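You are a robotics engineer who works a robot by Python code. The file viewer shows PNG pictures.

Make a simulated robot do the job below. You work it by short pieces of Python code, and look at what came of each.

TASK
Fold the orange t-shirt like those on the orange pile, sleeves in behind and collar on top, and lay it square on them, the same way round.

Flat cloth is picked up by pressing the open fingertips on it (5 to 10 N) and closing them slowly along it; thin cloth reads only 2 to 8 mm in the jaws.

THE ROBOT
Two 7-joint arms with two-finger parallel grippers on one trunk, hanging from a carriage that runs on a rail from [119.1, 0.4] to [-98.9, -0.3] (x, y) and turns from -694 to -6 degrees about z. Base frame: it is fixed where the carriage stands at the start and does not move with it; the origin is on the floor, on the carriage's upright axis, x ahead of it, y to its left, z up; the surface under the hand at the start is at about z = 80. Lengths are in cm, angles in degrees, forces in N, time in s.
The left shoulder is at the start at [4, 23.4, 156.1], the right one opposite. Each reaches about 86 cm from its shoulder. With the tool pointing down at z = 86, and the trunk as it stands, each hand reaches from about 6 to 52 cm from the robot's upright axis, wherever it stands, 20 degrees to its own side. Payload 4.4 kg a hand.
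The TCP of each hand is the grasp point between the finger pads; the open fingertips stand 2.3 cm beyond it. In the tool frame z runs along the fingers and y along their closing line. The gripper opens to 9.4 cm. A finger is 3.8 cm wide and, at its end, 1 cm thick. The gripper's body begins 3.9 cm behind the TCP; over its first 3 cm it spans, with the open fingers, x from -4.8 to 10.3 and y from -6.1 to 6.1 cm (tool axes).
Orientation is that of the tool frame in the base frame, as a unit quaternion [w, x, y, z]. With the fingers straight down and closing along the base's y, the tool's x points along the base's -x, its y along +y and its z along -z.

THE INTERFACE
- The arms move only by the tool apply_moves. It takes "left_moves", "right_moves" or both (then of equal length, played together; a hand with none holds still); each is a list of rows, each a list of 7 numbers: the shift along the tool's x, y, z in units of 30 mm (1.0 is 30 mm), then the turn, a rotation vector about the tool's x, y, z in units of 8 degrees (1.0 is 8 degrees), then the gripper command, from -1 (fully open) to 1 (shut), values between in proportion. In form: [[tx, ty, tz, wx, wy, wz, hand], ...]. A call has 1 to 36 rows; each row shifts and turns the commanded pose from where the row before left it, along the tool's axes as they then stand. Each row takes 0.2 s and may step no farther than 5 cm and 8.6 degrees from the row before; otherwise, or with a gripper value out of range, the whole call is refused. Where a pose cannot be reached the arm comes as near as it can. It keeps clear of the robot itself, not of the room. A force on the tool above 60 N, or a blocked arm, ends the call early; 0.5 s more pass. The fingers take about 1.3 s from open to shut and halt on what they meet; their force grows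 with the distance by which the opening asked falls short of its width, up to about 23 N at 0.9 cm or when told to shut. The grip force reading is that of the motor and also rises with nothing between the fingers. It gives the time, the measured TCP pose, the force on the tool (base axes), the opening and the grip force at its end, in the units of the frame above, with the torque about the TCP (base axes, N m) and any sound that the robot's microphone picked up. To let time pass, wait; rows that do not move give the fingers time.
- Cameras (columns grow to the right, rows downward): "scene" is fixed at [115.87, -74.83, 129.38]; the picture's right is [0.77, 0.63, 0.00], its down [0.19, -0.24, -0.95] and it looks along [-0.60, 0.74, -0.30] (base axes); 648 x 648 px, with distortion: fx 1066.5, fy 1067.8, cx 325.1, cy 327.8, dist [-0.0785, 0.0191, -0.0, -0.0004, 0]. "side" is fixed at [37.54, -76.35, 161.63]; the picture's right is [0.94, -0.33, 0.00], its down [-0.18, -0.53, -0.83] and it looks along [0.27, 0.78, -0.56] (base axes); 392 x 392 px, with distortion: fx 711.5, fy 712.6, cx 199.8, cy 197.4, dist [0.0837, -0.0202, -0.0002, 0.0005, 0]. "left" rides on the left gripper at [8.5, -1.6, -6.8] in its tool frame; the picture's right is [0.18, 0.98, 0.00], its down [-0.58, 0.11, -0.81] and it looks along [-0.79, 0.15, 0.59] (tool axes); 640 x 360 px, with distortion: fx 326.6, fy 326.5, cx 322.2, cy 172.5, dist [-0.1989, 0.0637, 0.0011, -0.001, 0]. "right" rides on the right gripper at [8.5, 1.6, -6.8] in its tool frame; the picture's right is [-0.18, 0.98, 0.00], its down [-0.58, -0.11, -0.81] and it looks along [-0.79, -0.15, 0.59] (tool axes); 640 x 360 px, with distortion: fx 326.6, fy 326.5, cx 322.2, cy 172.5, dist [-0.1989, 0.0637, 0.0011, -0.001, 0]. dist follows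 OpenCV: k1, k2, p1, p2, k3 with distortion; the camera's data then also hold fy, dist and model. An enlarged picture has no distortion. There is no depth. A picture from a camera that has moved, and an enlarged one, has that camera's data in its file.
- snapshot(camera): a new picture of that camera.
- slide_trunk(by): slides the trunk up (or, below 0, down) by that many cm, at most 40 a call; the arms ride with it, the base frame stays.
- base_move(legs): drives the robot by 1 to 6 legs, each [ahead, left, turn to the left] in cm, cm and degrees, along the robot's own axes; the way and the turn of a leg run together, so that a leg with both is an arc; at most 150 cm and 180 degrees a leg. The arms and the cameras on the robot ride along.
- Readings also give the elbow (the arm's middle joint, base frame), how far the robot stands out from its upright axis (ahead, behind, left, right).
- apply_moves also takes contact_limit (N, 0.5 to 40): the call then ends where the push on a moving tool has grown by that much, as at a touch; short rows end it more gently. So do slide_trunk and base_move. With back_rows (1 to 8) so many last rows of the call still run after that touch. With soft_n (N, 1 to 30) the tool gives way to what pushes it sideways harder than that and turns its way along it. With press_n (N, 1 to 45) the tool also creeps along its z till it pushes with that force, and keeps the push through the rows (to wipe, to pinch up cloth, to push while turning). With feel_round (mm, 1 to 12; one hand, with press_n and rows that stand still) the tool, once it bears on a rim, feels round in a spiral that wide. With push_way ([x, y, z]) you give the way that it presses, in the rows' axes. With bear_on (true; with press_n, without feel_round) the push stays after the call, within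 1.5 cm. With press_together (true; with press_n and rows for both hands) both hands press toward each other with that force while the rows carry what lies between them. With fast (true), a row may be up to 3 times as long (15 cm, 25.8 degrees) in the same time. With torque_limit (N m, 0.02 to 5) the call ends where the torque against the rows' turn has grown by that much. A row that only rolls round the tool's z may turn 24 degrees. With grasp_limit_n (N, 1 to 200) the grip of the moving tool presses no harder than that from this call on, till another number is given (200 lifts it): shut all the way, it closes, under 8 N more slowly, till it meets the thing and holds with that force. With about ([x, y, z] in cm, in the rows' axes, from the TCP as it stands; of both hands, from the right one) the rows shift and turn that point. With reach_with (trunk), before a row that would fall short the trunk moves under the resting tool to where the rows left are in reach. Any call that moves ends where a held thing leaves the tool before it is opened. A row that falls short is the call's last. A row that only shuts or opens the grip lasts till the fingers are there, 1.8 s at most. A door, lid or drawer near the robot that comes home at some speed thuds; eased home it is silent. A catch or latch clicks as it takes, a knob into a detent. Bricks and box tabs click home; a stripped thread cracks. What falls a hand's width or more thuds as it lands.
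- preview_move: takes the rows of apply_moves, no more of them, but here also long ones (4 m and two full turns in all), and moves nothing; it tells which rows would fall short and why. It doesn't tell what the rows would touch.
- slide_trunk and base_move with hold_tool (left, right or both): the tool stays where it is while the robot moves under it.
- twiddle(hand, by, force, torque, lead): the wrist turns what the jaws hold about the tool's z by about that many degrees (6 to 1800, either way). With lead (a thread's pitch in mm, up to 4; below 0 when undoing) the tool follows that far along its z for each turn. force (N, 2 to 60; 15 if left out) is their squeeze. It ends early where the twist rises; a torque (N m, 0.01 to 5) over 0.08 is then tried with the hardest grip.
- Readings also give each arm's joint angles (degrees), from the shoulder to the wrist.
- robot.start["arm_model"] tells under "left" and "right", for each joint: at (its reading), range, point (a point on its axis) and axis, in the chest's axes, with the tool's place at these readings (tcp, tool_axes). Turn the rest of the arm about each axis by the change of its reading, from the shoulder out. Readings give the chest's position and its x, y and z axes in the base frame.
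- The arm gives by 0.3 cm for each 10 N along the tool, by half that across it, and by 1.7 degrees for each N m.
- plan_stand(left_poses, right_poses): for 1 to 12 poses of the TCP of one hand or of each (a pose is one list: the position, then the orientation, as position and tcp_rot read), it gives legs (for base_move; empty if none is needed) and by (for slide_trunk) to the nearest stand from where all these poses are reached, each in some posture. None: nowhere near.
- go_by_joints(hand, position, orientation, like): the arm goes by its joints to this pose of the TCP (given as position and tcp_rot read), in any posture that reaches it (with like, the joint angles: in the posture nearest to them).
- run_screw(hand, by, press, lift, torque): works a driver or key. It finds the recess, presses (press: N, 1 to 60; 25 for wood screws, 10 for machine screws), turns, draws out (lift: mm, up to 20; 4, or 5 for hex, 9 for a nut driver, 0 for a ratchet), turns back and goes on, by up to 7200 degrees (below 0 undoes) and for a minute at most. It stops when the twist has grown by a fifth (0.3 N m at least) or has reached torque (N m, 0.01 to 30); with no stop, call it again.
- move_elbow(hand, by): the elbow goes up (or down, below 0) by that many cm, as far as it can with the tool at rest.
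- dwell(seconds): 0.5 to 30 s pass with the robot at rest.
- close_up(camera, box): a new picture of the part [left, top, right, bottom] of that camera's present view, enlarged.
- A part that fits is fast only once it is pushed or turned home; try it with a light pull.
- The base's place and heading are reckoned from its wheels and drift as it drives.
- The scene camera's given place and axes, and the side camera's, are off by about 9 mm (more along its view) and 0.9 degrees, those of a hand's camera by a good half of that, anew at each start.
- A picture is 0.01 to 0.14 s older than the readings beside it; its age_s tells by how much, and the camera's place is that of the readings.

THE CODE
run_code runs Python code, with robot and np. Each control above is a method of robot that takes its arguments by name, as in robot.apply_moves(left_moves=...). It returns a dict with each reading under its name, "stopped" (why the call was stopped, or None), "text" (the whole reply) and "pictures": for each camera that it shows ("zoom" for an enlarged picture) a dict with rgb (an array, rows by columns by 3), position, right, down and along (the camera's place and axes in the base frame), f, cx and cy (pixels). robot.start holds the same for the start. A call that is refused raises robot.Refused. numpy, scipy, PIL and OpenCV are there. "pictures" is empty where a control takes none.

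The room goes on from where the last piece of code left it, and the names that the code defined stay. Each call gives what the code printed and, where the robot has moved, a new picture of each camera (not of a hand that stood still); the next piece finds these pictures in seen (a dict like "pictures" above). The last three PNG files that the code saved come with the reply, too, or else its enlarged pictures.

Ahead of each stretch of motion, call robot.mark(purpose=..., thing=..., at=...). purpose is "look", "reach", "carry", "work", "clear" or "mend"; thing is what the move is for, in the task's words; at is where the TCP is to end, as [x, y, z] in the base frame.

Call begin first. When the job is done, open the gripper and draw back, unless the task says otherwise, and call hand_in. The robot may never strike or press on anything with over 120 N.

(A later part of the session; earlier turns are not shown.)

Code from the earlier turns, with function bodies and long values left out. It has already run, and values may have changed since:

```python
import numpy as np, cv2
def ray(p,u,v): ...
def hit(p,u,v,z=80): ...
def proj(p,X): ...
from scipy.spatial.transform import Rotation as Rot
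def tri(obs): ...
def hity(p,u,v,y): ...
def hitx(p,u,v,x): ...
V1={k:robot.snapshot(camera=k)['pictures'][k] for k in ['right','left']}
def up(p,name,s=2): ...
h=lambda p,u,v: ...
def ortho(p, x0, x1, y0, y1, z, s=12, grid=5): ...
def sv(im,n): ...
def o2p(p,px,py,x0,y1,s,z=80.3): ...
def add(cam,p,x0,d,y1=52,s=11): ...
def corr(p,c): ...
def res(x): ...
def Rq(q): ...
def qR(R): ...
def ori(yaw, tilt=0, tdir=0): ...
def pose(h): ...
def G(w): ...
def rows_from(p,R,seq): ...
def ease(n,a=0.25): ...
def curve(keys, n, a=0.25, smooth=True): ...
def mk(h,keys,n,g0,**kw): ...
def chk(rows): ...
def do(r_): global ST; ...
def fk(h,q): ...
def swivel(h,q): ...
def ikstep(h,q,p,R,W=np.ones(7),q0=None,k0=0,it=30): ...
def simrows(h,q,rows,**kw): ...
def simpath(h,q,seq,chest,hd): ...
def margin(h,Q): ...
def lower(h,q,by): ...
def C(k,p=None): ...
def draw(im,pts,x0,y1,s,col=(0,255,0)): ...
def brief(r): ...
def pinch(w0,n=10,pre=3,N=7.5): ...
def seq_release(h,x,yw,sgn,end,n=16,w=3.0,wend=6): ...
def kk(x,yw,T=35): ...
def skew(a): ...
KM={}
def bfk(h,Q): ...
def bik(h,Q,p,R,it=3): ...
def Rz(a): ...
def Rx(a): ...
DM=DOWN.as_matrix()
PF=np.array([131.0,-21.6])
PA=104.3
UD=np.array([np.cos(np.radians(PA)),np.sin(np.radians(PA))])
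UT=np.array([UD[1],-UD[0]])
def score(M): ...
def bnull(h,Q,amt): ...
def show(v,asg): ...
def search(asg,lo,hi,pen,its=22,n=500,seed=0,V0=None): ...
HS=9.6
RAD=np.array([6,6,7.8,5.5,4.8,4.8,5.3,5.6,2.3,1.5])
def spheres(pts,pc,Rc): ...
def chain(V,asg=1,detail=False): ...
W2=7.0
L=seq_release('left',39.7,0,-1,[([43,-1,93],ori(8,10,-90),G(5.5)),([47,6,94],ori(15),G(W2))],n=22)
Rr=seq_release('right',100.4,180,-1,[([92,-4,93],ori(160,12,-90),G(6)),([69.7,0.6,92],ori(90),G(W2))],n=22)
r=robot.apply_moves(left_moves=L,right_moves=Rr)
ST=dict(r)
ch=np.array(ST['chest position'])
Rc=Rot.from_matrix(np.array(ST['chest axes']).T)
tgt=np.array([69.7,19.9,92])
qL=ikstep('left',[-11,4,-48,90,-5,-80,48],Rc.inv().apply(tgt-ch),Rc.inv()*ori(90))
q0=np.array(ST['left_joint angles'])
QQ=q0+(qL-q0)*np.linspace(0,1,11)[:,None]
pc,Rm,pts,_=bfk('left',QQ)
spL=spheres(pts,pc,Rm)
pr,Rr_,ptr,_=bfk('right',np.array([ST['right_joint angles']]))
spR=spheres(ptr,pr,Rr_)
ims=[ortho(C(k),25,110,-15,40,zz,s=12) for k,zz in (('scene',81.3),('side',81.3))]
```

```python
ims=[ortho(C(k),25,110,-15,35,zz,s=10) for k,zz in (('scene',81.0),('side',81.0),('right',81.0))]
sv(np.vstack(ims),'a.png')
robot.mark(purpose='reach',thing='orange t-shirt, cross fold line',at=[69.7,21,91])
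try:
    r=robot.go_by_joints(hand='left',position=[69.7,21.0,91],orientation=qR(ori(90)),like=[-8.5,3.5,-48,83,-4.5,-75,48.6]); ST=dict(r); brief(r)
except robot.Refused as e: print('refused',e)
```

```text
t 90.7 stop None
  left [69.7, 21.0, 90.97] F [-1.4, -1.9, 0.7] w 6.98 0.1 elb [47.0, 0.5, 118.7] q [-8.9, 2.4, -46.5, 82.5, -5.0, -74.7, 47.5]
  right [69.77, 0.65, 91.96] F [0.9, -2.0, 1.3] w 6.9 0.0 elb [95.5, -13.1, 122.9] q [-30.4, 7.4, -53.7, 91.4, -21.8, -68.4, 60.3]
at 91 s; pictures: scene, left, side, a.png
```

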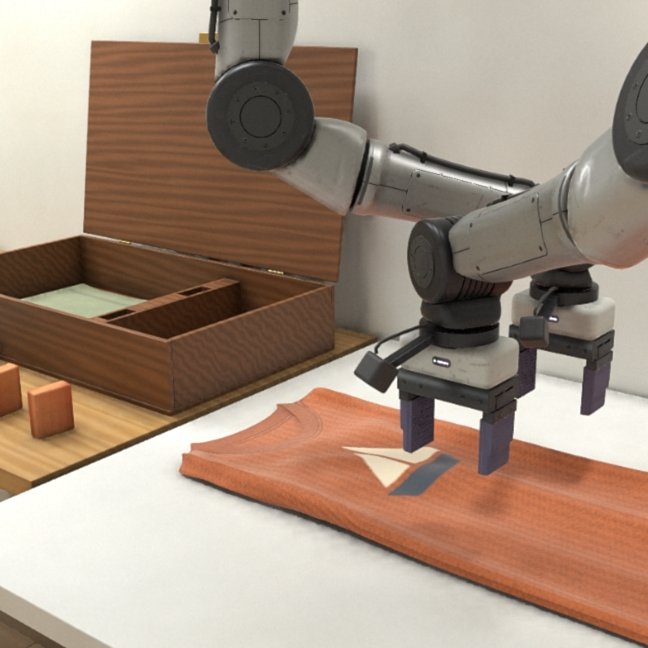

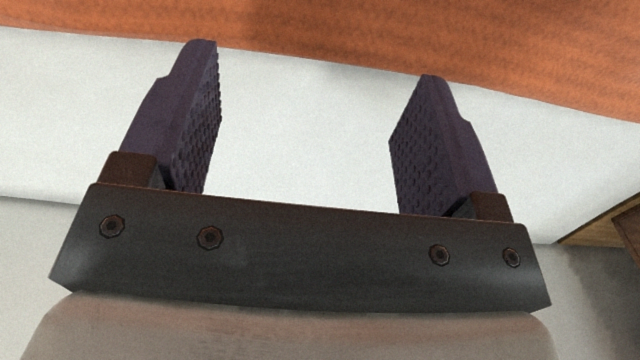

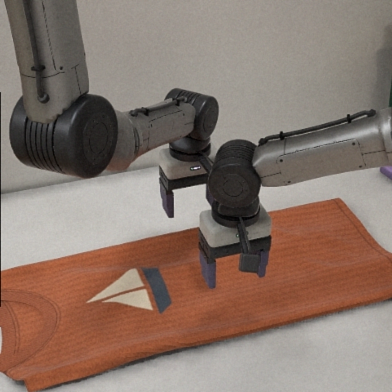

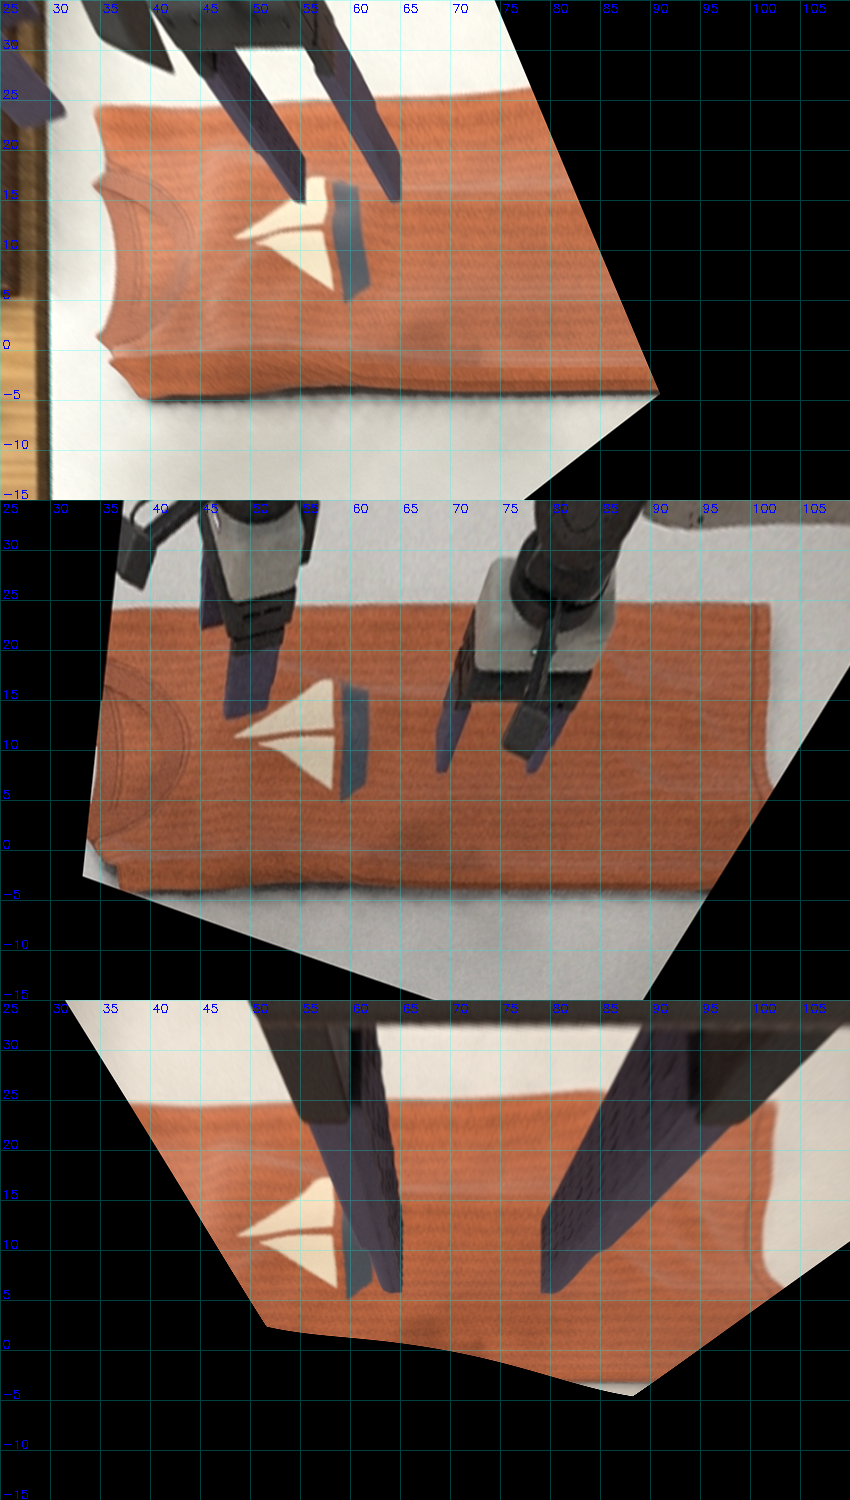

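```python
print(hit(C('left'),320,58,81),hit(C('left'),120,35,81))
YL,YR=19.9,0.7
def kk(y): return [([69.7,y,83],ori(90),0),([57.7,y,103],ori(90),0),([57.7,y,114],ori(90),0)]
L=mk('left',kk(YL),30,0,smooth=False); Rr=mk('right',kk(YR),30,0,smooth=False)
print(robot.preview_move(left_moves=L,right_moves=Rr)['text'])
for h_,rows in (('left',L),('right',Rr)):
    Q=simrows(h_,ST[h_+'_joint angles'],rows); print(h_,Q[-1],margin(h_,Q))
def kk(y): return [([69.7,y,83],ori(90),0),([55,y,103],ori(90),0),([55,y,117],ori(90),0)]
L=mk('left',kk(YL),30,0,smooth=False); Rr=mk('right',kk(YR),30,0,smooth=False)
print(robot.preview_move(left_moves=L,right_moves=Rr)['text'])
```

```text
[69.18 24.22 81.  ] [81.4  24.27 81.  ]
every row is in reach
left [ -14.74   18.89  -39.17  135.86    5.07 -112.45   44.37] [ 49.  22. 100.   8. 158.   3. 123.]
right [ -37.36   -8.39  -67.88  112.92  -38.24 -101.19   53.56] [ 29.  15.  79.  31. 126.  14. 108.]
right hand would fall short: row 28 (row 28: the arm would meet the robot's body; short by 0.8 cm and 0.0 degrees; no clear posture reaches the last pose from here; with reach_with the robot looks for a place from which the rows are in reach)
at 91 s; pictures: scene, side
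```

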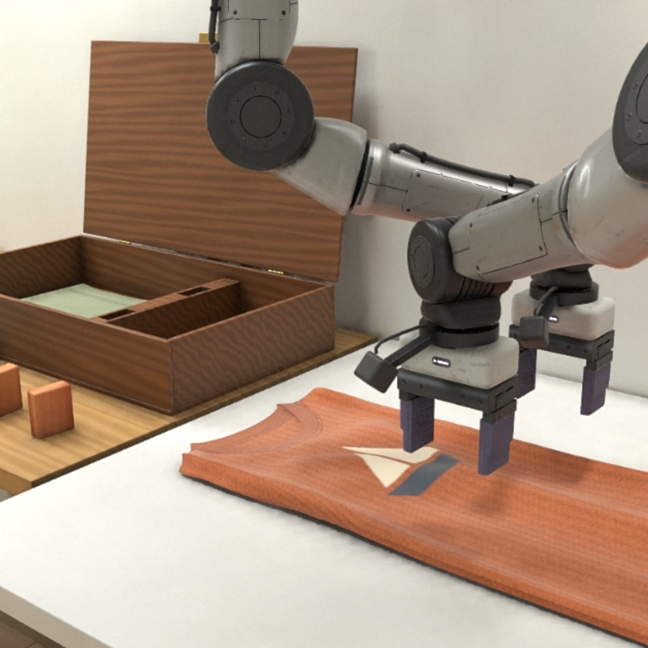

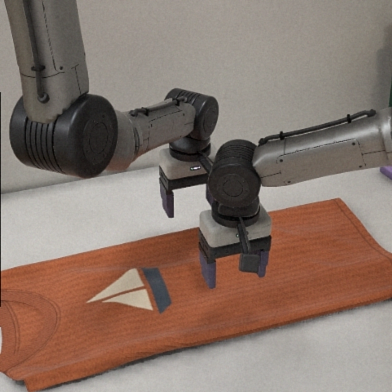

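```python
def laypose(h,d,z,tl):
    sg=1 if h=='left' else -1; q=PF+sg*HS*UT+d*UD
    return np.array([q[0],q[1],z]),ori(PA-90,tl,PA-180)
def tohere(p,R,X,ps,zc):
    ch=np.array(ST['chest position']); Rc=Rot.from_matrix(np.array(ST['chest axes']).T); Rs=Rot.from_euler('z',ps,degrees=True)
    return Rc.apply(Rs.inv().apply(p-np.array([X,.2,zc])))+ch, Rc*Rs.inv()*R
def test(X1,p1,z2,dm,dp,tT,tE,pre=True,z1=163,ztop=121,d0=38):
    rows={}
    for h,y in (('left',YL),('right',YR)):
        K=[]
        if pre: K+=[(np.array([69.7,y,83]),ori(90)),(np.array([57.7,y,103]),ori(90)),(np.array([57.7,y,114]),ori(90))]
        tl=lambda d:tE+(tT-tE)*d/38
        for d in np.linspace(d0,dm,5): K.append(tohere(*laypose(h,d,min(ztop,84.5+d),tl(d)),X1,p1,z1))
        for f in (.33,.66,1): K.append(tohere(*laypose(h,dm,84.5+dm,tl(dm)),X1,p1+dp*f,z1+(z2-z1)*f))
        for d,z in ((dm/2,85.5+dm/2),(0,87.5),(-3,92)): K.append(tohere(*laypose(h,d,z,tl(max(d,0))),X1,p1+dp,z2))
        rows[h]=rows_from(*pose(h),[(a,b,0) for a,b in K])
    return robot.preview_move(left_moves=rows['left'],right_moves=rows['right'])['text']
print(1,test(96,-26,146,11,0,-3,20))
print(2,test(110,7,152,15,-41,-7,20))
print(3,test(104,0,149,15,-35,0,25))
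print(4,test(92,-22,141,10,0,0,20))
print(5,test(100,-28,147,12,0,0,25))
```

```text
1 right hand would fall short: row 4 (row 4: the arm would meet the robot's body; short by 0.5 cm and 2.0 degrees; another posture of the arm reaches the last pose; with reach_with the robot looks for a place from which the rows are in reach)
2 every row is in reach
3 every row is in reach
4 left hand would fall short: row 8 (row 8: the arm is stretched; short by 1.3 cm and 0.0 degrees; another posture of the arm reaches the last pose; with reach_with the robot looks for a place from which the rows are in reach)
5 right hand would fall short: row 4 (row 4: the arm would meet the robot's body; short by 0.8 cm and 5.0 degrees; another posture of the arm reaches the last pose; with reach_with the robot looks for a place from which the rows are in reach)
at 91 s; pictures: scene, side
```

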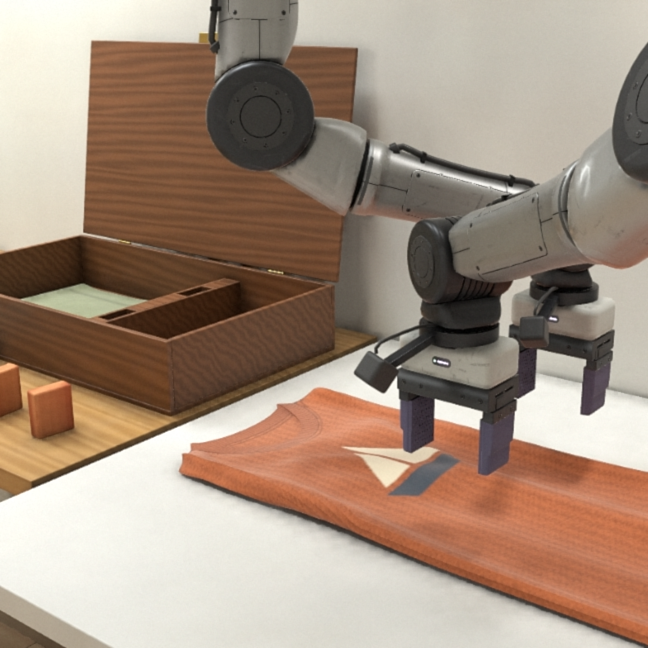

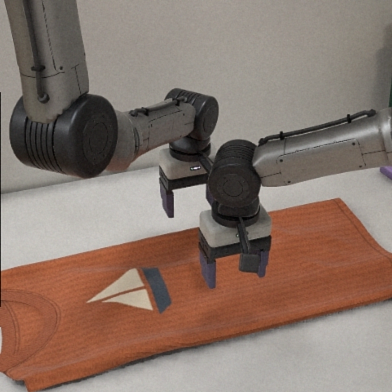

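```python
robot.mark(purpose='reach',thing='orange t-shirt, cross fold line',at=[69.7,YL,82.9])
L=mk('left',[([69.7,YL,83.6],ori(90),G(W2))],8,G(W2)); Rr=mk('right',[([69.7,YR,83.6],ori(90),G(W2))],8,G(W2))
r=robot.apply_moves(left_moves=L,right_moves=Rr); ST=dict(r); brief(r)
still=[[0,0,0,0,0,0,G(W2)]]*8
r=robot.apply_moves(left_moves=still,right_moves=still,press_n=8.5); ST=dict(r); brief(r)
if max(r['left_position'][2],r['right_position'][2])<83.3 and min(r['left_ft_force'][2],r['right_ft_force'][2])>4:
    robot.mark(purpose='work',thing='orange t-shirt, pinch cross fold line',at=[69.7,YL,82.9])
    r=pinch(W2,n=9,pre=1,N=8.5); ST=dict(r); brief(r)
```

```text
t 92.8 stop None
  left [69.77, 19.85, 83.59] F [0.3, -1.5, 1.3] w 6.98 0.0 elb [49.5, 2.5, 118.7] q [-5.9, -1.4, -46.1, 63.1, -6.0, -60.1, 48.7]
  right [69.7, 0.75, 83.52] F [-0.1, -0.7, 0.7] w 6.9 0.0 elb [92.5, -9.1, 121.0] q [-23.8, 2.7, -53.1, 69.4, -21.6, -54.6, 64.1]
t 94.7 stop None
  left [69.73, 19.9, 82.79] F [-0.3, -2.7, 5.4] w 6.98 0.0 elb [49.8, 3.0, 118.7] q [-5.2, -2.0, -46.0, 60.3, -6.0, -58.3, 48.8]
  right [69.68, 0.75, 82.76] F [2.6, -2.0, 8.6] w 6.9 0.2 elb [92.0, -8.7, 120.9] q [-23.1, 2.1, -53.0, 67.0, -21.7, -53.1, 64.5]
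t 100.3 stop None
  left [69.7, 19.96, 82.75] F [-1.4, -2.3, 9.6] w 0.84 19.6 elb [49.9, 3.0, 118.7] q [-5.1, -2.1, -45.9, 60.2, -5.9, -58.1, 48.4]
  right [69.56, 0.82, 82.76] F [-1.6, -1.3, 8.8] w 0.86 23.3 elb [92.0, -8.7, 120.9] q [-23.1, 2.1, -52.9, 67.0, -21.7, -52.8, 64.2]
at 101 s; pictures: scene, right, left, side
```

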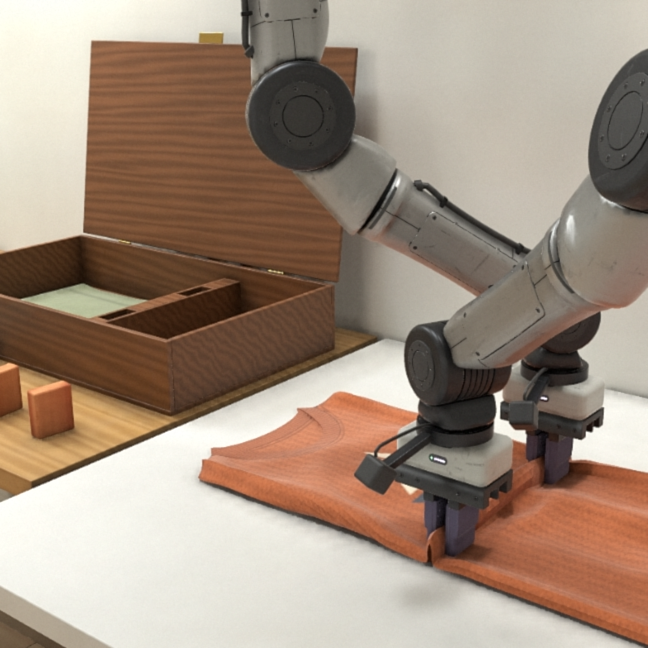

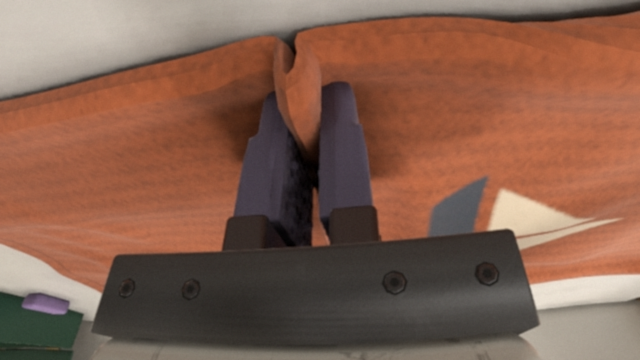

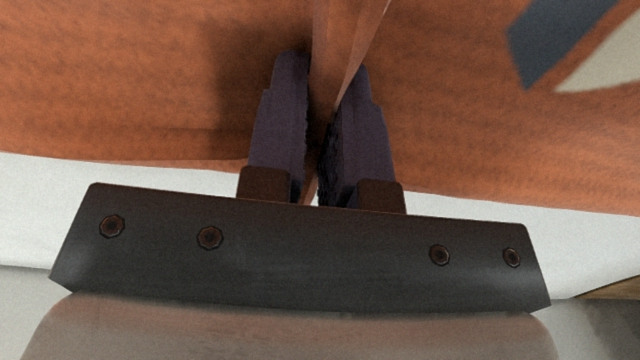

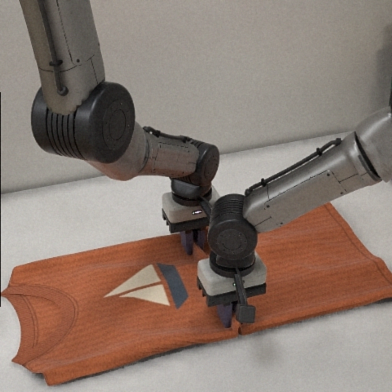

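```python
robot.mark(purpose='work',thing='orange t-shirt, fold hem half behind',at=[57.7,YL,121])
def kk(y): return [([x,y,z],ori(90),1) for x,z in [(68.6,86),(60,96),(57.8,104),(57.7,113.9)]]
L=mk('left',kk(YL),24,1); Rr=mk('right',kk(YR),24,1)
t=robot.preview_move(left_moves=L,right_moves=Rr)['text']; print(chk(L),t)
if t.startswith('every'):
    r=robot.apply_moves(left_moves=L,right_moves=Rr); ST=dict(r); brief(r)
    if not r['stopped']:
        r=do(robot.slide_trunk(by=7.0))
```

```text
(np.float64(1.8703350090659399), np.float64(0.1371187773170164)) every row is in reach
t 105.9 stop None
  left [57.79, 19.81, 113.72] F [-0.4, -1.8, -2.3] w 0.82 19.6 elb [36.6, -3.3, 120.5] q [-15.6, 17.9, -38.4, 135.5, 3.8, -112.3, 43.2]
  right [57.84, 0.72, 113.61] F [0.4, -0.9, -0.4] w 0.86 23.8 elb [86.1, -14.8, 124.5] q [-32.8, -6.4, -70.8, 112.7, -34.1, -103.9, 58.3]
clock: 108.7
left_position: [57.82, 19.73, 118.35]
left_tcp_rot: [0.001, 0.708, -0.706, -0.001]
left_ft_force: [-0.5, -2.8, -2.5]
left_wrist_torque: [0.24, 0.03, -0.09]
left_grip_width: 0.82
left_grip_force: 19.4
left_joint angles: [-15.4, 18.3, -38.9, 135.5, 4.1, -112.2, 43.8]
left_elbow: [36.4, -3.1, 125.2]
right_position: [57.87, 0.78, 118.23]
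right_tcp_rot: [0.002, -0.706, 0.708, 0.001]
right_ft_force: [-0.5, -1.0, -1.0]
right_wrist_torque: [0.21, -0.02, -0.05]
right_grip_width: 0.86
right_grip_force: 23.1
right_joint angles: [-32.8, -6.4, -70.7, 112.7, -34.1, -103.9, 58.2]
right_elbow: [86.1, -14.9, 129.2]
trunk travel left (down, up): [-74.5, 2.5]
robot x, y, heading: [69.59, 0.01, 90.3]
stands out: [27.0, 23.0, 41.0, 30.0]
chest position: [69.7, 0.21, 160.74]
chest axes: [[-0.0024, 1.0, 0.0], [-1.0, -0.0024, 0.0], [0.0, 0.0, 1.0]]
stops so far: 1
stopped: the arm was blocked (the scanner: something stands in the trunk's way); the commanded pose is now the measured one
at 109 s; pictures: scene, right, left, side
```

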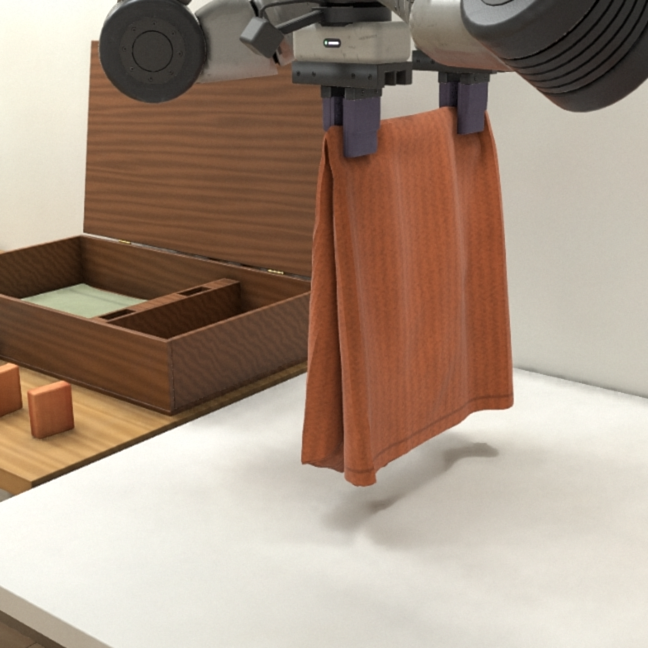

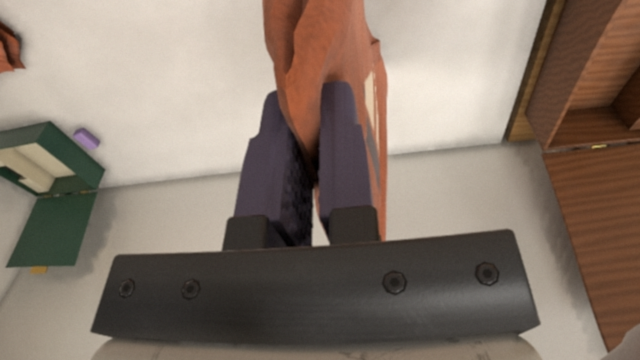

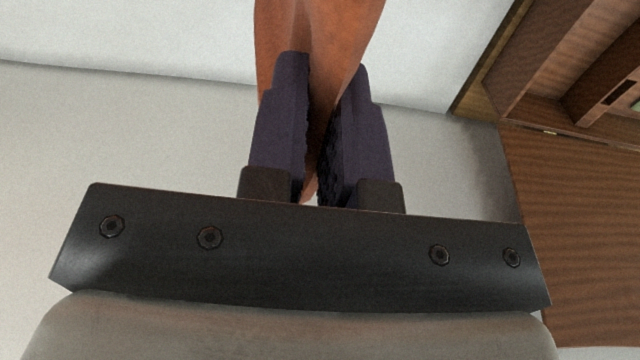

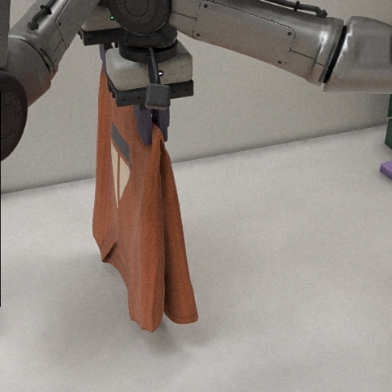

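```python
z1=robot.close_up(camera='scene',box=[280,330,530,520])['pictures']['zoom']; up(z1,'b.png',2)
z2=robot.close_up(camera='side',box=[60,180,230,350])['pictures']['zoom']; up(z2,'c.png',3)
cS=C('scene');cD=C('side')
for n,(u,v),y in [('hem near',(360,486),-3),('hem far',(513,406),24),('sh near',(302,462),-3)]: print('scene',n,hity(cS,u,v,y))
for n,(u,v),y in [('hem near',(190,322),-3),('sh near',(150,331),-3),('tip near',(129,318),2.5),('tip far',(102,261),17.7),('sh far',(93,235),24)]: print('side',n,hity(cD,u,v,y))
```

```text
scene hem near [61.72 -3.   85.6 ]
scene hem far [62.76 24.   85.45]
scene sh near [54.66 -3.   86.02]
side hem near [61.51 -3.   85.6 ]
side sh near [55.32 -3.   85.79]
side tip near [53.46  2.5  83.94]
side tip far [52.64 17.7  83.53]
side sh far [52.52 24.   84.54]
at 109 s; pictures: b.png, c.png
```

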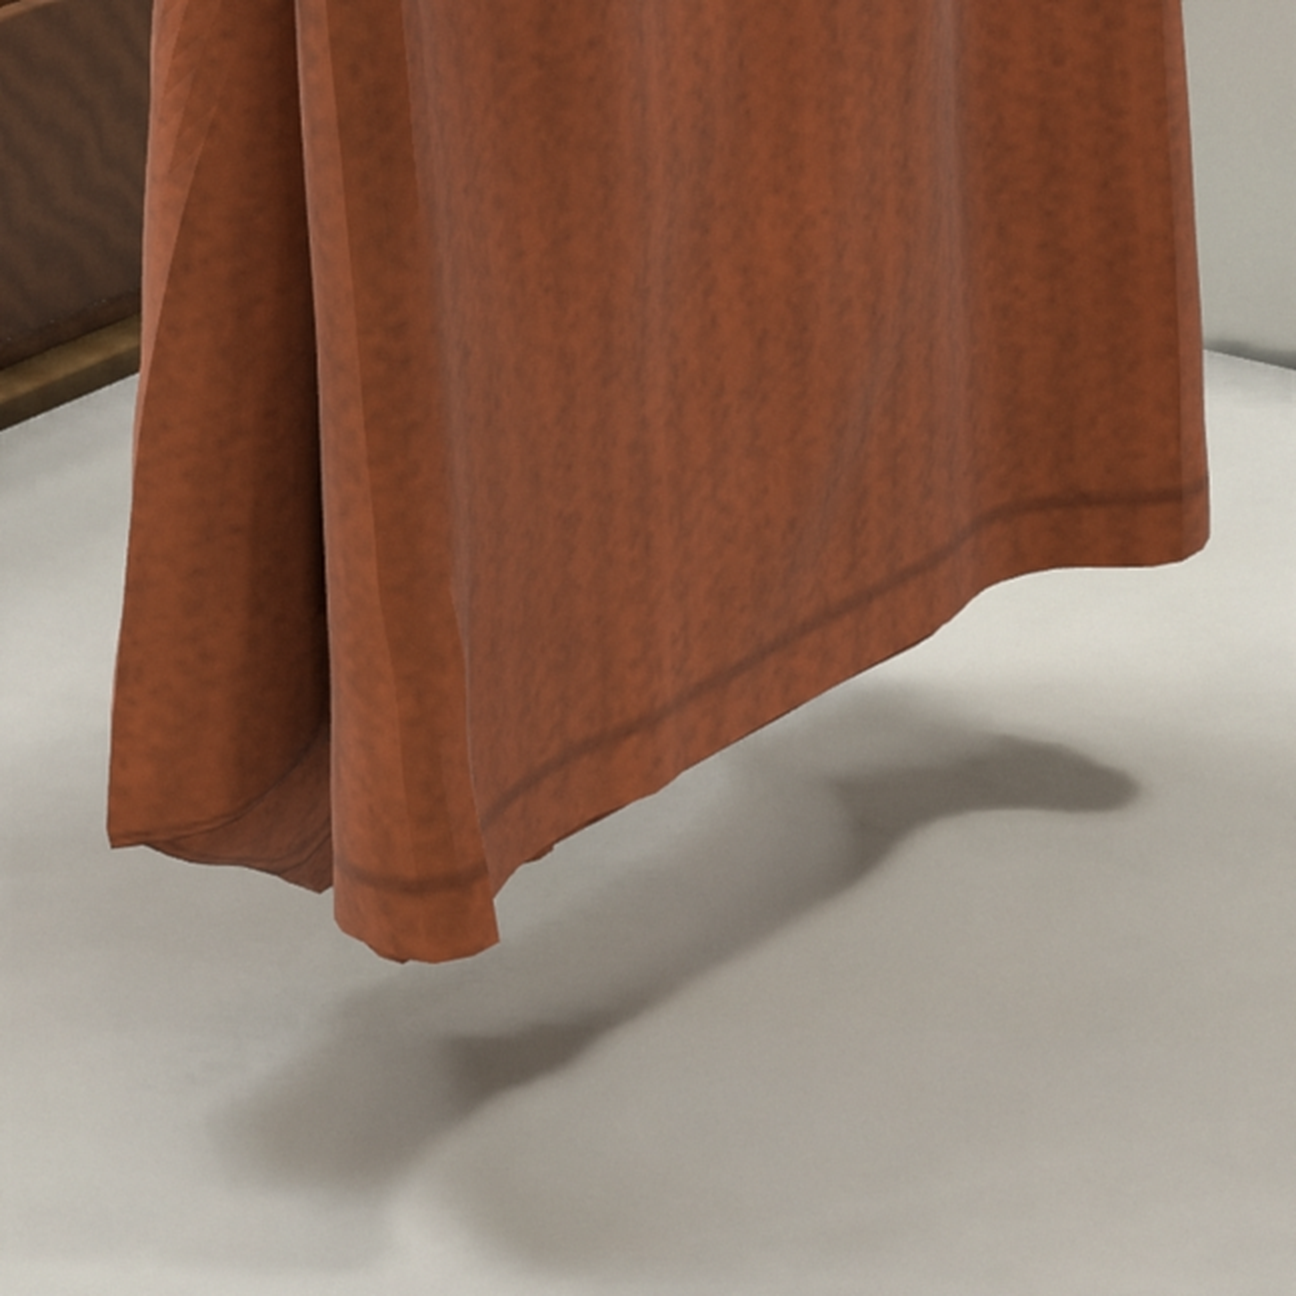

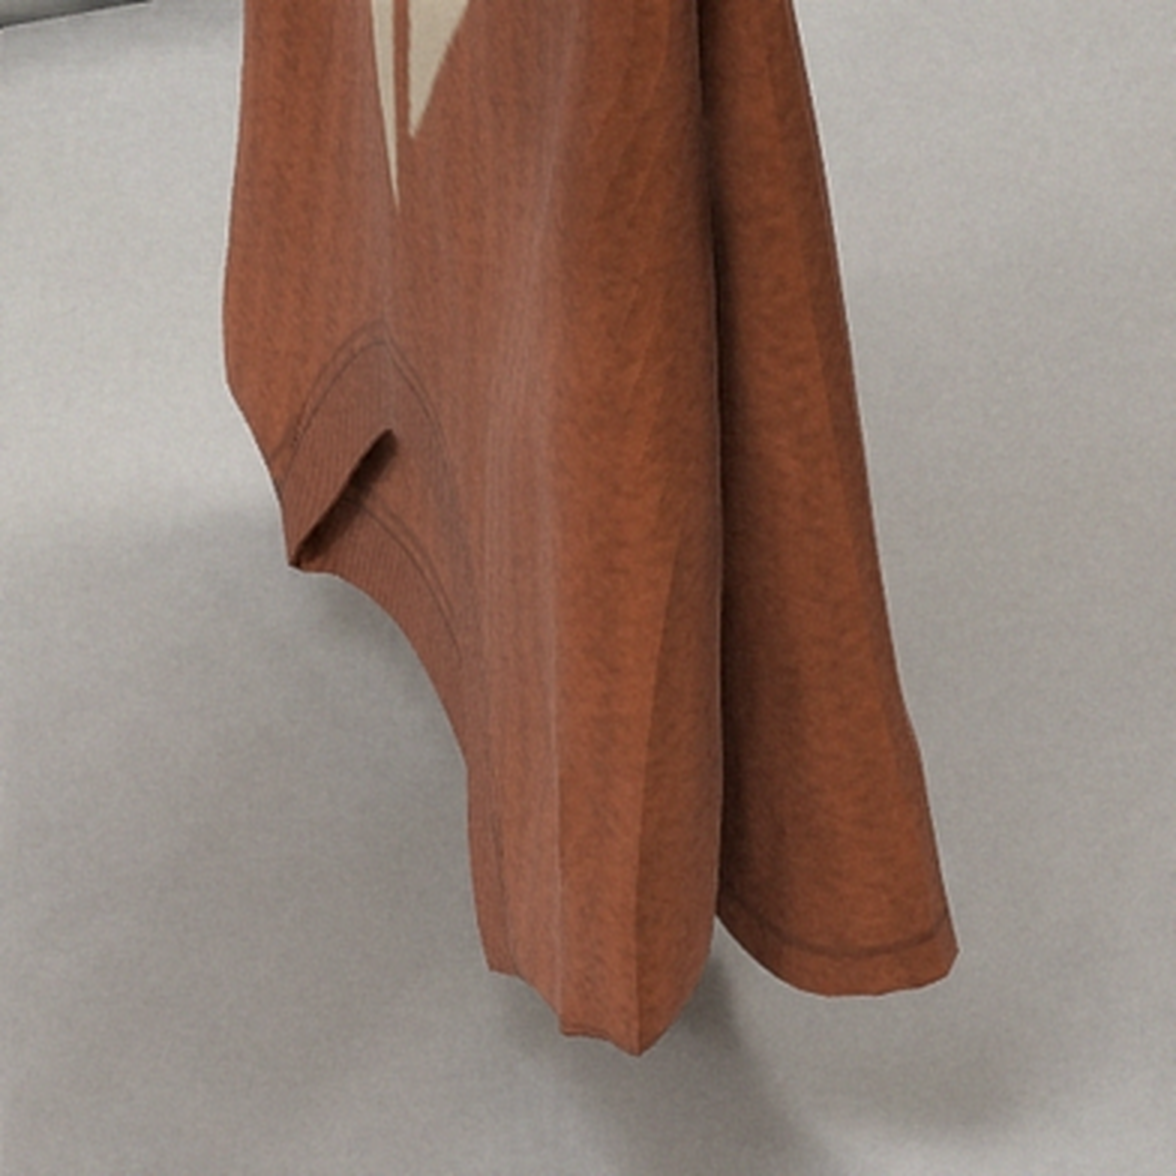

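```python
from scipy.interpolate import PchipInterpolator
ZC=160.74
zline=PchipInterpolator([1.2,10,20,30,36.5,37.5],[87.3,95.2,104.8,113.3,116,118.2])
NAMES='X1 p1 z2 dm tT tE dp dX cL cR'.split()
def chain(V,asg=1,detail=False):
    n=len(V); X1,p1,z2,dm,tT,tE,dp,dX,cL,cR=V.T; o=np.ones(n)
    def rel(x,y,z,yaw,tl,X,ps,zc):
        c,s=np.cos(np.radians(ps)),np.sin(np.radians(ps)); dx=x-X;dy=y-.2
        return np.c_[dx*c+dy*s,-dx*s+dy*c,z-zc,yaw-ps,tl*o]
    out={}
    for h in ('left','right'):
        sg=1 if h=='left' else -1; yw=90
        stU=(69.7*o,90.2*o,ZC*o); stL=(X1,p1,ZC*o); stM=(X1+dX,p1+dp,z2)
        c=cL if h=='left' else cR
        def lay(d,st,z=None):
            d=d*o; q=PF+sg*HS*UT+np.outer(d,UD); return rel(q[:,0],q[:,1],zline(d) if z is None else z*o,yw+PA-180,-(tE+(tT-tE)*np.clip(d,0,99)/37.5),*st)
        p=ST[h+'_position']; k0=rel(p[0]*o,p[1]*o,p[2]*o,yw*o,0,*stU)
        K=[(k0,stU,0,None),(k0,stU,2,c),(k0,stL,14,None),(lay(37.5,stL),stL,5,None),(lay(36.5,stL),stL,1,None),(lay(30,stL),stL,2,None),(lay(dm,stL),stL,5,None),(lay(dm,stM),stM,6,None),(lay(1.2,stM),stM,5,None),(lay(-3,stM,92),stM,2,None)]
        Q=np.tile(ST[h+'_joint angles'],(n,1)).astype(float); rec=[]
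        for i in range(1,len(K)):
            for f in np.arange(1,K[i][2]+1)/K[i][2]:
                s=K[i-1][0]*(1-f)+K[i][0]*f; st=[a*(1-f)+b*f for a,b in zip(K[i-1][1],K[i][1])]
                if K[i][3] is not None: Q=bnull(h,Q,K[i][3]/K[i][2])
                Q,err,pts,pc,Rc=bik(h,Q,s[:,:3],Rz(s[:,3])@Rx(-s[:,4])@DM)
                sp=spheres(pts,pc,Rc); W=sp@Rz(st[1]).transpose(0,2,1)+np.c_[st[0],.2*o,st[2]][:,None]
                rg=KM[h][5]; mg=np.minimum(Q-rg[:,0],rg[:,1]-Q); mg[:,3]=np.minimum(Q[:,3]-18,146-Q[:,3])
                wall=np.minimum((49.3-W[...,1]-RAD).min(1),(149.3-W[...,0]-RAD+np.array([0,0,0,0,0,0,3,3,3,3])).min(1))
                tr=(np.linalg.norm(np.stack([sp[...,0],sp[...,1],np.minimum(0,sp[...,2]+8)],-1),axis=-1)-RAD-10)[:,1:].min(1)
                rec.append((i,Q,err,mg.min(1),wall,tr,sp,W))
        out[h]=rec
    seg=np.array([a[0] for a in out['left']])
    EX=np.zeros((10,10)); EX[6:,6:]=3
    aa=np.array([(np.linalg.norm(a[6][:,:,None]-b[6][:,None],axis=-1)-RAD[:,None]-RAD+EX).min((1,2)) for a,b in zip(out['left'],out['right'])])
    g=lambda k:np.array([[a[k] for a in out[h]] for h in out])
    err,mg,wall,tr=g(2),g(3),g(4),g(5)
    if detail: return seg,err,mg,wall,tr,aa,out
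    m=seg>=3
    return np.c_[err.max((0,1)),mg[:,m].min((0,1)),wall.min((0,1)),tr[:,m].min((0,1)),aa[m].min(0)]
RES={}
for name,lo,hi in (('slide',[70,-60,120,5,-15,20,0,0,0,0],[119,20,ZC,28,15,30,.01,.01,.01,.01]),('turn',[70,-60,ZC-.01,5,-15,20,-80,0,0,0],[119,30,ZC,28,15,30,0,.01,.01,.01]),('both',[70,-60,120,5,-15,25,-80,0,0,0],[119,30,ZC,28,15,30,0,.01,.01,.01])):
    RES[name]=E,M,s=search(1,np.array(lo,float),np.array(hi,float),lambda V:0,its=25,n=400)
    print(name,M[0],s[0]); show(E[0],1)
```

```text
slide [0.   4.56 3.91 4.76 3.72] 0.7639078789642167
{'X1': 95.0, 'p1': -25.0, 'z2': 145.0, 'dm': 10.0, 'tT': -1.0, 'tE': 20.0, 'dp': 0.0, 'dX': 0.0, 'cL': 0.0, 'cR': 0.0}
1 mg [ 3. 11.] wall [24. 43.] tr [14.  6.] aa 3.0 e 0.0 [ -15.   18.  -39.  136.    4. -112.   44.] [ -33.   -6.  -71.  113.  -34. -104.   58.]
2 mg [ 3. 11.] wall [ 8. 32.] tr [14.  6.] aa 3.0 e 0.0 [ -15.   18.  -39.  136.    4. -112.   44.] [ -33.   -6.  -71.  113.  -34. -104.   58.]
3 mg [5. 5.] wall [ 4. 31.] tr [16.  5.] aa 4.0 e 0.0 [ -22.   24.    1.  132.   24. -106.   56.] [ -12.  -16.  -71.  100.  -19. -110.   24.]
4 mg [12.  8.] wall [ 5. 32.] tr [20.  5.] aa 5.0 e 0.0 [ -21.   23.   -2.  128.   21. -103.   55.] [ -12.  -14.  -69.   98.  -18. -107.   24.]
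5 mg [ 9. 10.] wall [ 7. 32.] tr [18.  7.] aa 5.0 e 0.0 [ -12.   18.  -12.  119.   13. -106.   59.] [ -10.   -8.  -61.  103.  -10. -104.   19.]
6 mg [12. 17.] wall [ 8. 27.] tr [12. 10.] aa 5.0 e 0.0 [ 20.  -6. -27.  46.  -2. -79.  67.] [  1.   6. -41.  76.  20. -74.  -4.]
7 mg [ 5. 15.] wall [ 8. 27.] tr [12. 14.] aa 5.0 e 0.0 [  14.   -2.  -26.   84.   -1. -110.   65.] [  -1.    9.  -40.  107.   21. -100.    5.]
8 mg [ 8. 18.] wall [ 6. 24.] tr [11. 16.] aa 5.0 e 0.0 [ 33. -14. -27.  34.  -3. -88.  70.] [  4.  13. -33.  88.  32. -87.  -9.]
9 mg [ 5. 20.] wall [ 5. 23.] tr [10. 17.] aa 5.0 e 0.0 [ 40. -18. -26.  29.  -3. -91.  71.] [  7.  16. -30.  93.  37. -95.  -9.]
turn [0.   4.9  3.89 5.84 3.83] 0.9785456905972116
{'X1': 113.0, 'p1': -2.0, 'z2': 161.0, 'dm': 10.0, 'tT': -6.0, 'tE': 20.0, 'dp': -42.0, 'dX': 0.0, 'cL': 0.0, 'cR': 0.0}
1 mg [ 3. 11.] wall [24. 43.] tr [14.  6.] aa 3.0 e 0.0 [ -15.   18.  -39.  136.    4. -112.   44.] [ -33.   -6.  -71.  113.  -34. -104.   58.]
2 mg [ 3. 11.] wall [ 8. 32.] tr [14.  6.] aa 3.0 e 0.0 [ -15.   18.  -39.  136.    4. -112.   44.] [ -33.   -6.  -71.  113.  -34. -104.   58.]
3 mg [5. 5.] wall [ 4. 30.] tr [14.  6.] aa 4.0 e 0.0 [ -29.   23.  -24.  141.   11. -100.   51.] [ -29.   -7.  -77.  109.  -36. -110.   48.]
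4 mg [9. 8.] wall [ 5. 31.] tr [17.  8.] aa 5.0 e 0.0 [-28.  22. -26. 137.   9. -98.  51.] [ -29.   -4.  -75.  108.  -34. -107.   49.]
5 mg [13. 12.] wall [ 8. 32.] tr [16.  8.] aa 5.0 e 0.0 [ -21.   13.  -35.  127.   -1. -102.   53.] [ -28.    6.  -69.  116.  -26. -100.   46.]
6 mg [ 6. 23.] wall [ 8. 27.] tr [ 6. 12.] aa 5.0 e 0.0 [  3. -17. -44.  54. -16. -80.  68.] [-21.  32. -54.  99.  12. -53.  37.]
7 mg [ 9. 46.] wall [ 8. 27.] tr [ 7. 19.] aa 4.0 e 0.0 [-10.  -2. -23.  81.  -8. -86.  83.] [  2.  23. -71.  90.  24. -68.   5.]
8 mg [ 7. 41.] wall [ 5. 24.] tr [10. 18.] aa 5.0 e 0.0 [ 18. -13. -21.  25.  -8. -66.  88.] [ 10.  18. -68.  63.  45. -55. -18.]
9 mg [ 9. 44.] wall [ 4. 23.] tr [ 9. 19.] aa 5.0 e 0.0 [ 18. -14. -21.  35.  -8. -77.  88.] [ 13.  24. -66.  73.  48. -63. -17.]
both [0.   5.01 4.27 5.86 3.82] 1.0849128944603168
{'X1': 115.0, 'p1': 3.0, 'z2': 151.0, 'dm': 13.0, 'tT': -8.0, 'tE': 25.0, 'dp': -41.0, 'dX': 0.0, 'cL': 0.0, 'cR': 0.0}
1 mg [ 3. 11.] wall [24. 43.] tr [14.  6.] aa 3.0 e 0.0 [ -15.   18.  -39.  136.    4. -112.   44.] [ -33.   -6.  -71.  113.  -34. -104.   58.]
2 mg [ 3. 11.] wall [ 8. 30.] tr [14.  6.] aa 3.0 e 0.0 [ -15.   18.  -39.  136.    4. -112.   44.] [ -33.   -6.  -71.  113.  -34. -104.   58.]
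3 mg [5. 5.] wall [ 5. 29.] tr [14.  6.] aa 4.0 e 0.0 [ -28.   24.  -27.  141.   11. -100.   49.] [ -31.   -7.  -77.  107.  -38. -110.   52.]
4 mg [9. 9.] wall [ 6. 29.] tr [16.  8.] aa 5.0 e 0.0 [-27.  22. -29. 137.   9. -97.  49.] [ -31.   -5.  -75.  107.  -36. -106.   53.]
5 mg [13. 12.] wall [ 9. 29.] tr [15.  8.] aa 5.0 e 0.0 [ -21.   13.  -39.  127.   -3. -102.   51.] [-31.   6. -69. 116. -28. -99.  52.]
6 mg [10. 24.] wall [ 9. 27.] tr [ 7. 11.] aa 5.0 e 0.0 [ -4. -13. -48.  68. -18. -88.  64.] [-25.  32. -56. 105.   4. -55.  48.]
7 mg [ 8. 26.] wall [ 9. 28.] tr [ 8. 18.] aa 4.0 e 0.0 [ -18.   -3.  -27.  109.  -14. -107.   77.] [ -5.  31. -69. 120.  19. -85.  19.]
8 mg [ 8. 30.] wall [ 5. 24.] tr [ 8. 21.] aa 5.0 e 0.0 [  6. -15. -25.  59. -14. -95.  83.] [  5.  33. -63.  92.  47. -66.  -6.]
9 mg [ 5. 44.] wall [ 4. 23.] tr [ 7. 23.] aa 5.0 e 0.0 [  10.  -18.  -24.   60.  -15. -102.   83.] [  8.  38. -60.  99.  53. -71.  -6.]
at 109 s; pictures: none, as the robot has not moved
```

```python
def test(X1,p1,z2,dm,dp,tT,tE):
    rows={}
    for h in ('left','right'):
        K=[]; tl=lambda d:tE+(tT-tE)*max(d,0)/37.5
        for d in [37.5,36.5]+list(np.linspace(30,dm,4)): K.append(tohere(*laypose(h,d,float(zline(d)),tl(d)),X1,p1,ZC))
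        for f in (.25,.5,.75,1): K.append(tohere(*laypose(h,dm,float(zline(dm)),tl(dm)),X1,p1+dp*f,ZC+(z2-ZC)*f))
        for d,z in ((dm/2,float(zline(dm/2))),(1.2,87.3),(0,86.5),(-3,92)): K.append(tohere(*laypose(h,d,z,tl(d)),X1,p1+dp,z2))
        rows[h]=rows_from(*pose(h),[(a,b,1) for a,b in K])
    M=chain(np.array([[X1,p1,z2,dm,tT,tE,dp,0,0,0.]]))[0]
    return M,robot.preview_move(left_moves=rows['left'],right_moves=rows['right'])['text']
for v in [(113,-2,ZC,10,-42,-6,20),(113,0,ZC,14,-46,0,20),(114,4,ZC,15,-50,0,22),(116,6,ZC,15,-50,0,22),(112,4,ZC,15,-55,0,20),(110,4,152,15,-42,0,25),(94,-24,144,11,0,0,20),(92,-22,142,12,0,0,20)]:
    print(v,*test(*v))
```

```text
(113, -2, 160.74, 10, -42, -6, 20) [0.   4.78 3.92 5.83 3.82] left hand would fall short: row 13 (row 13: the arm is stretched; short by 1.0 cm and 1.0 degrees; another posture of the arm reaches the last pose; with reach_with the robot looks for a place from which the rows are in reach)
(113, 0, 160.74, 14, -46, 0, 20) [0.01 3.62 3.92 5.74 3.57] left hand would fall short: row 13 (row 13: the arm is stretched; short by 0.7 cm and 0.0 degrees; another posture of the arm reaches the last pose; with reach_with the robot looks for a place from which the rows are in reach)
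(114, 4, 160.74, 15, -50, 0, 22) [0.02 3.49 3.63 5.74 3.3 ] left hand would fall short: row 13 (row 13: the arm is stretched; short by 0.9 cm and 0.0 degrees; another posture of the arm reaches the last pose; with reach_with the robot looks for a place from which the rows are in reach)
(116, 6, 160.74, 15, -50, 0, 22) [0.04 3.6  3.44 5.77 3.3 ] left hand would fall short: row 13 (row 13: the arm is stretched; short by 1.5 cm and 1.0 degrees; another posture of the arm reaches the last pose; with reach_with the robot looks for a place from which the rows are in reach)
(112, 4, 160.74, 15, -55, 0, 20) [0.   3.28 3.98 5.71 2.93] every row is in reach
(110, 4, 152, 15, -42, 0, 25) [0.   3.08 4.27 5.68 3.55] every row is in reach
(94, -24, 144, 11, 0, 0, 20) [0.   1.27 4.59 4.59 3.63] every row is in reach
(92, -22, 142, 12, 0, 0, 20) [ 0.04 -7.84  4.62  4.18  3.5 ] left hand would fall short: row 13, 14 (row 13: the arm is stretched; short by 0.6 cm and 0.0 degrees; another posture of the arm reaches the last pose; with reach_with the robot looks for a place from which the rows are in reach)
at 109 s; pictures: scene, side
```

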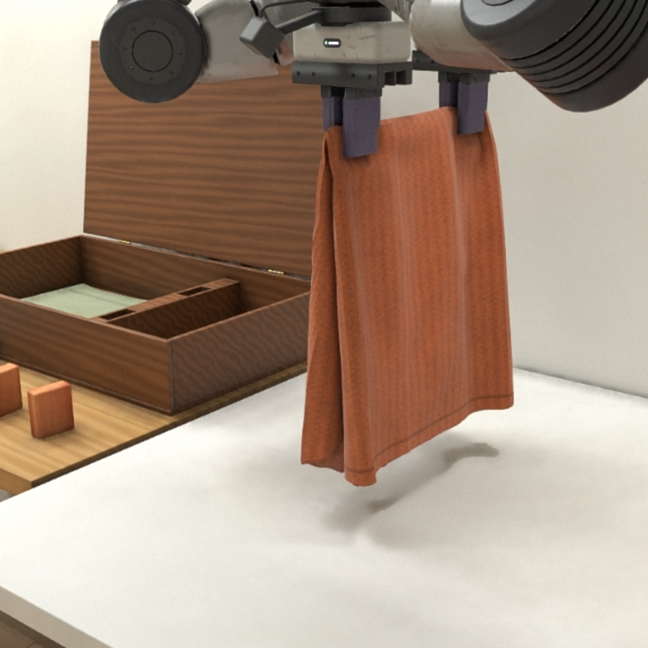

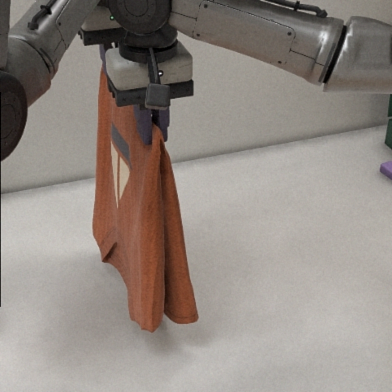

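```python
robot.mark(purpose='carry',thing='folded orange t-shirt to the orange pile',at=[131,17,118.3])
hd=np.degrees(np.arctan2(ST['chest axes'][0][1],ST['chest axes'][0][0])); a=np.radians(5)
r=do(robot.base_move(legs=[[0,0,float(5-hd)],[float(20*np.cos(a)),float(-20*np.sin(a)),0]]))
```

```text
clock: 115.4
left_position: [108.16, 13.7, 118.37]
left_tcp_rot: [0.0, -0.043, 0.999, 0.002]
left_ft_force: [-2.0, -0.2, -1.3]
left_wrist_torque: [0.08, -0.11, -0.11]
left_grip_width: 0.79
left_grip_force: 18.1
left_joint angles: [-15.4, 18.2, -38.9, 135.4, 4.0, -112.2, 43.9]
left_elbow: [83.6, 33.2, 125.3]
right_position: [89.25, 12.17, 118.24]
right_tcp_rot: [-0.003, -0.039, 0.999, -0.001]
right_ft_force: [-0.3, 0.3, -0.4]
right_wrist_torque: [-0.09, -0.09, 0.09]
right_grip_width: 0.82
right_grip_force: 23.1
right_joint angles: [-27.8, -4.9, -74.2, 112.7, -29.0, -107.1, 63.1]
right_elbow: [78.6, -17.9, 127.6]
trunk travel left (down, up): [-74.5, 2.5]
robot x, y, heading: [89.53, 0.2, 4.7]
stands out: [27.0, 20.0, 41.0, 30.0]
chest position: [89.64, 0.3, 160.8]
chest axes: [[0.9966, 0.0824, 0.0001], [-0.0824, 0.9966, 0.0], [-0.0001, 0.0, 1.0]]
stops so far: 1
at 116 s; pictures: scene, right, left, side
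```

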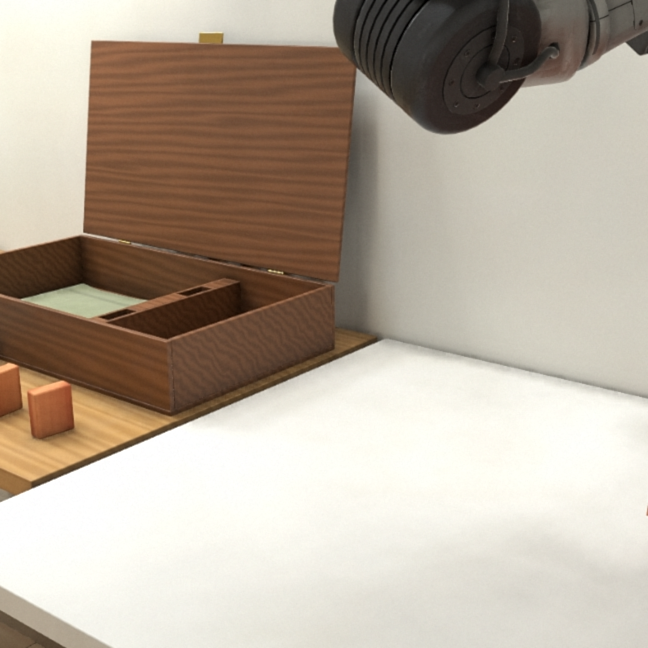

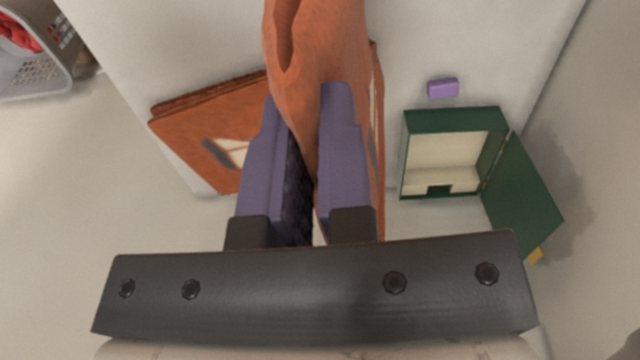

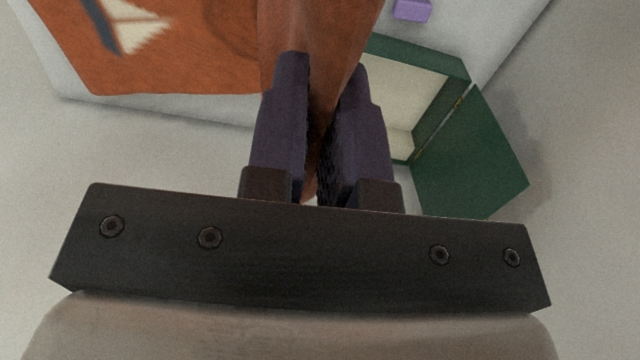

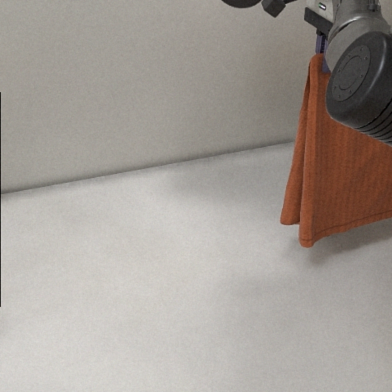

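```python
V4=dict(seen)
def pilept(t,d): return PF+t*UT+d*UD
OUT=[pilept(*q) for q in [(-13.85,0),(13.85,0),(13.85,30.7),(7.2,34.5),(0,32.4),(-7.2,34.5),(-13.85,30.7)]]
def outline(im,x0,y1,s,pts=OUT):
    cv2.polylines(im,[np.array([[(p[0]-x0)*s,(y1-p[1])*s] for p in pts],np.int32)],True,(0,255,0),1); return im
ims=[outline(ortho(C(k,p),100,155,-35,30,83.2,s=9),100,30,9) for k,p in (('right',V4['right']),('left',V4['left']),('right',V1['right']))]
sv(np.hstack(ims),'a.png')
zr4=robot.close_up(camera='right',box=[130,50,290,210])['pictures']['zoom']; zl4=robot.close_up(camera='left',box=[30,0,290,140])['pictures']['zoom']
up(zr4,'b.png',2); up(zl4,'c.png',2)
```

```text
at 117 s; pictures: a.png, b.png, c.png
```

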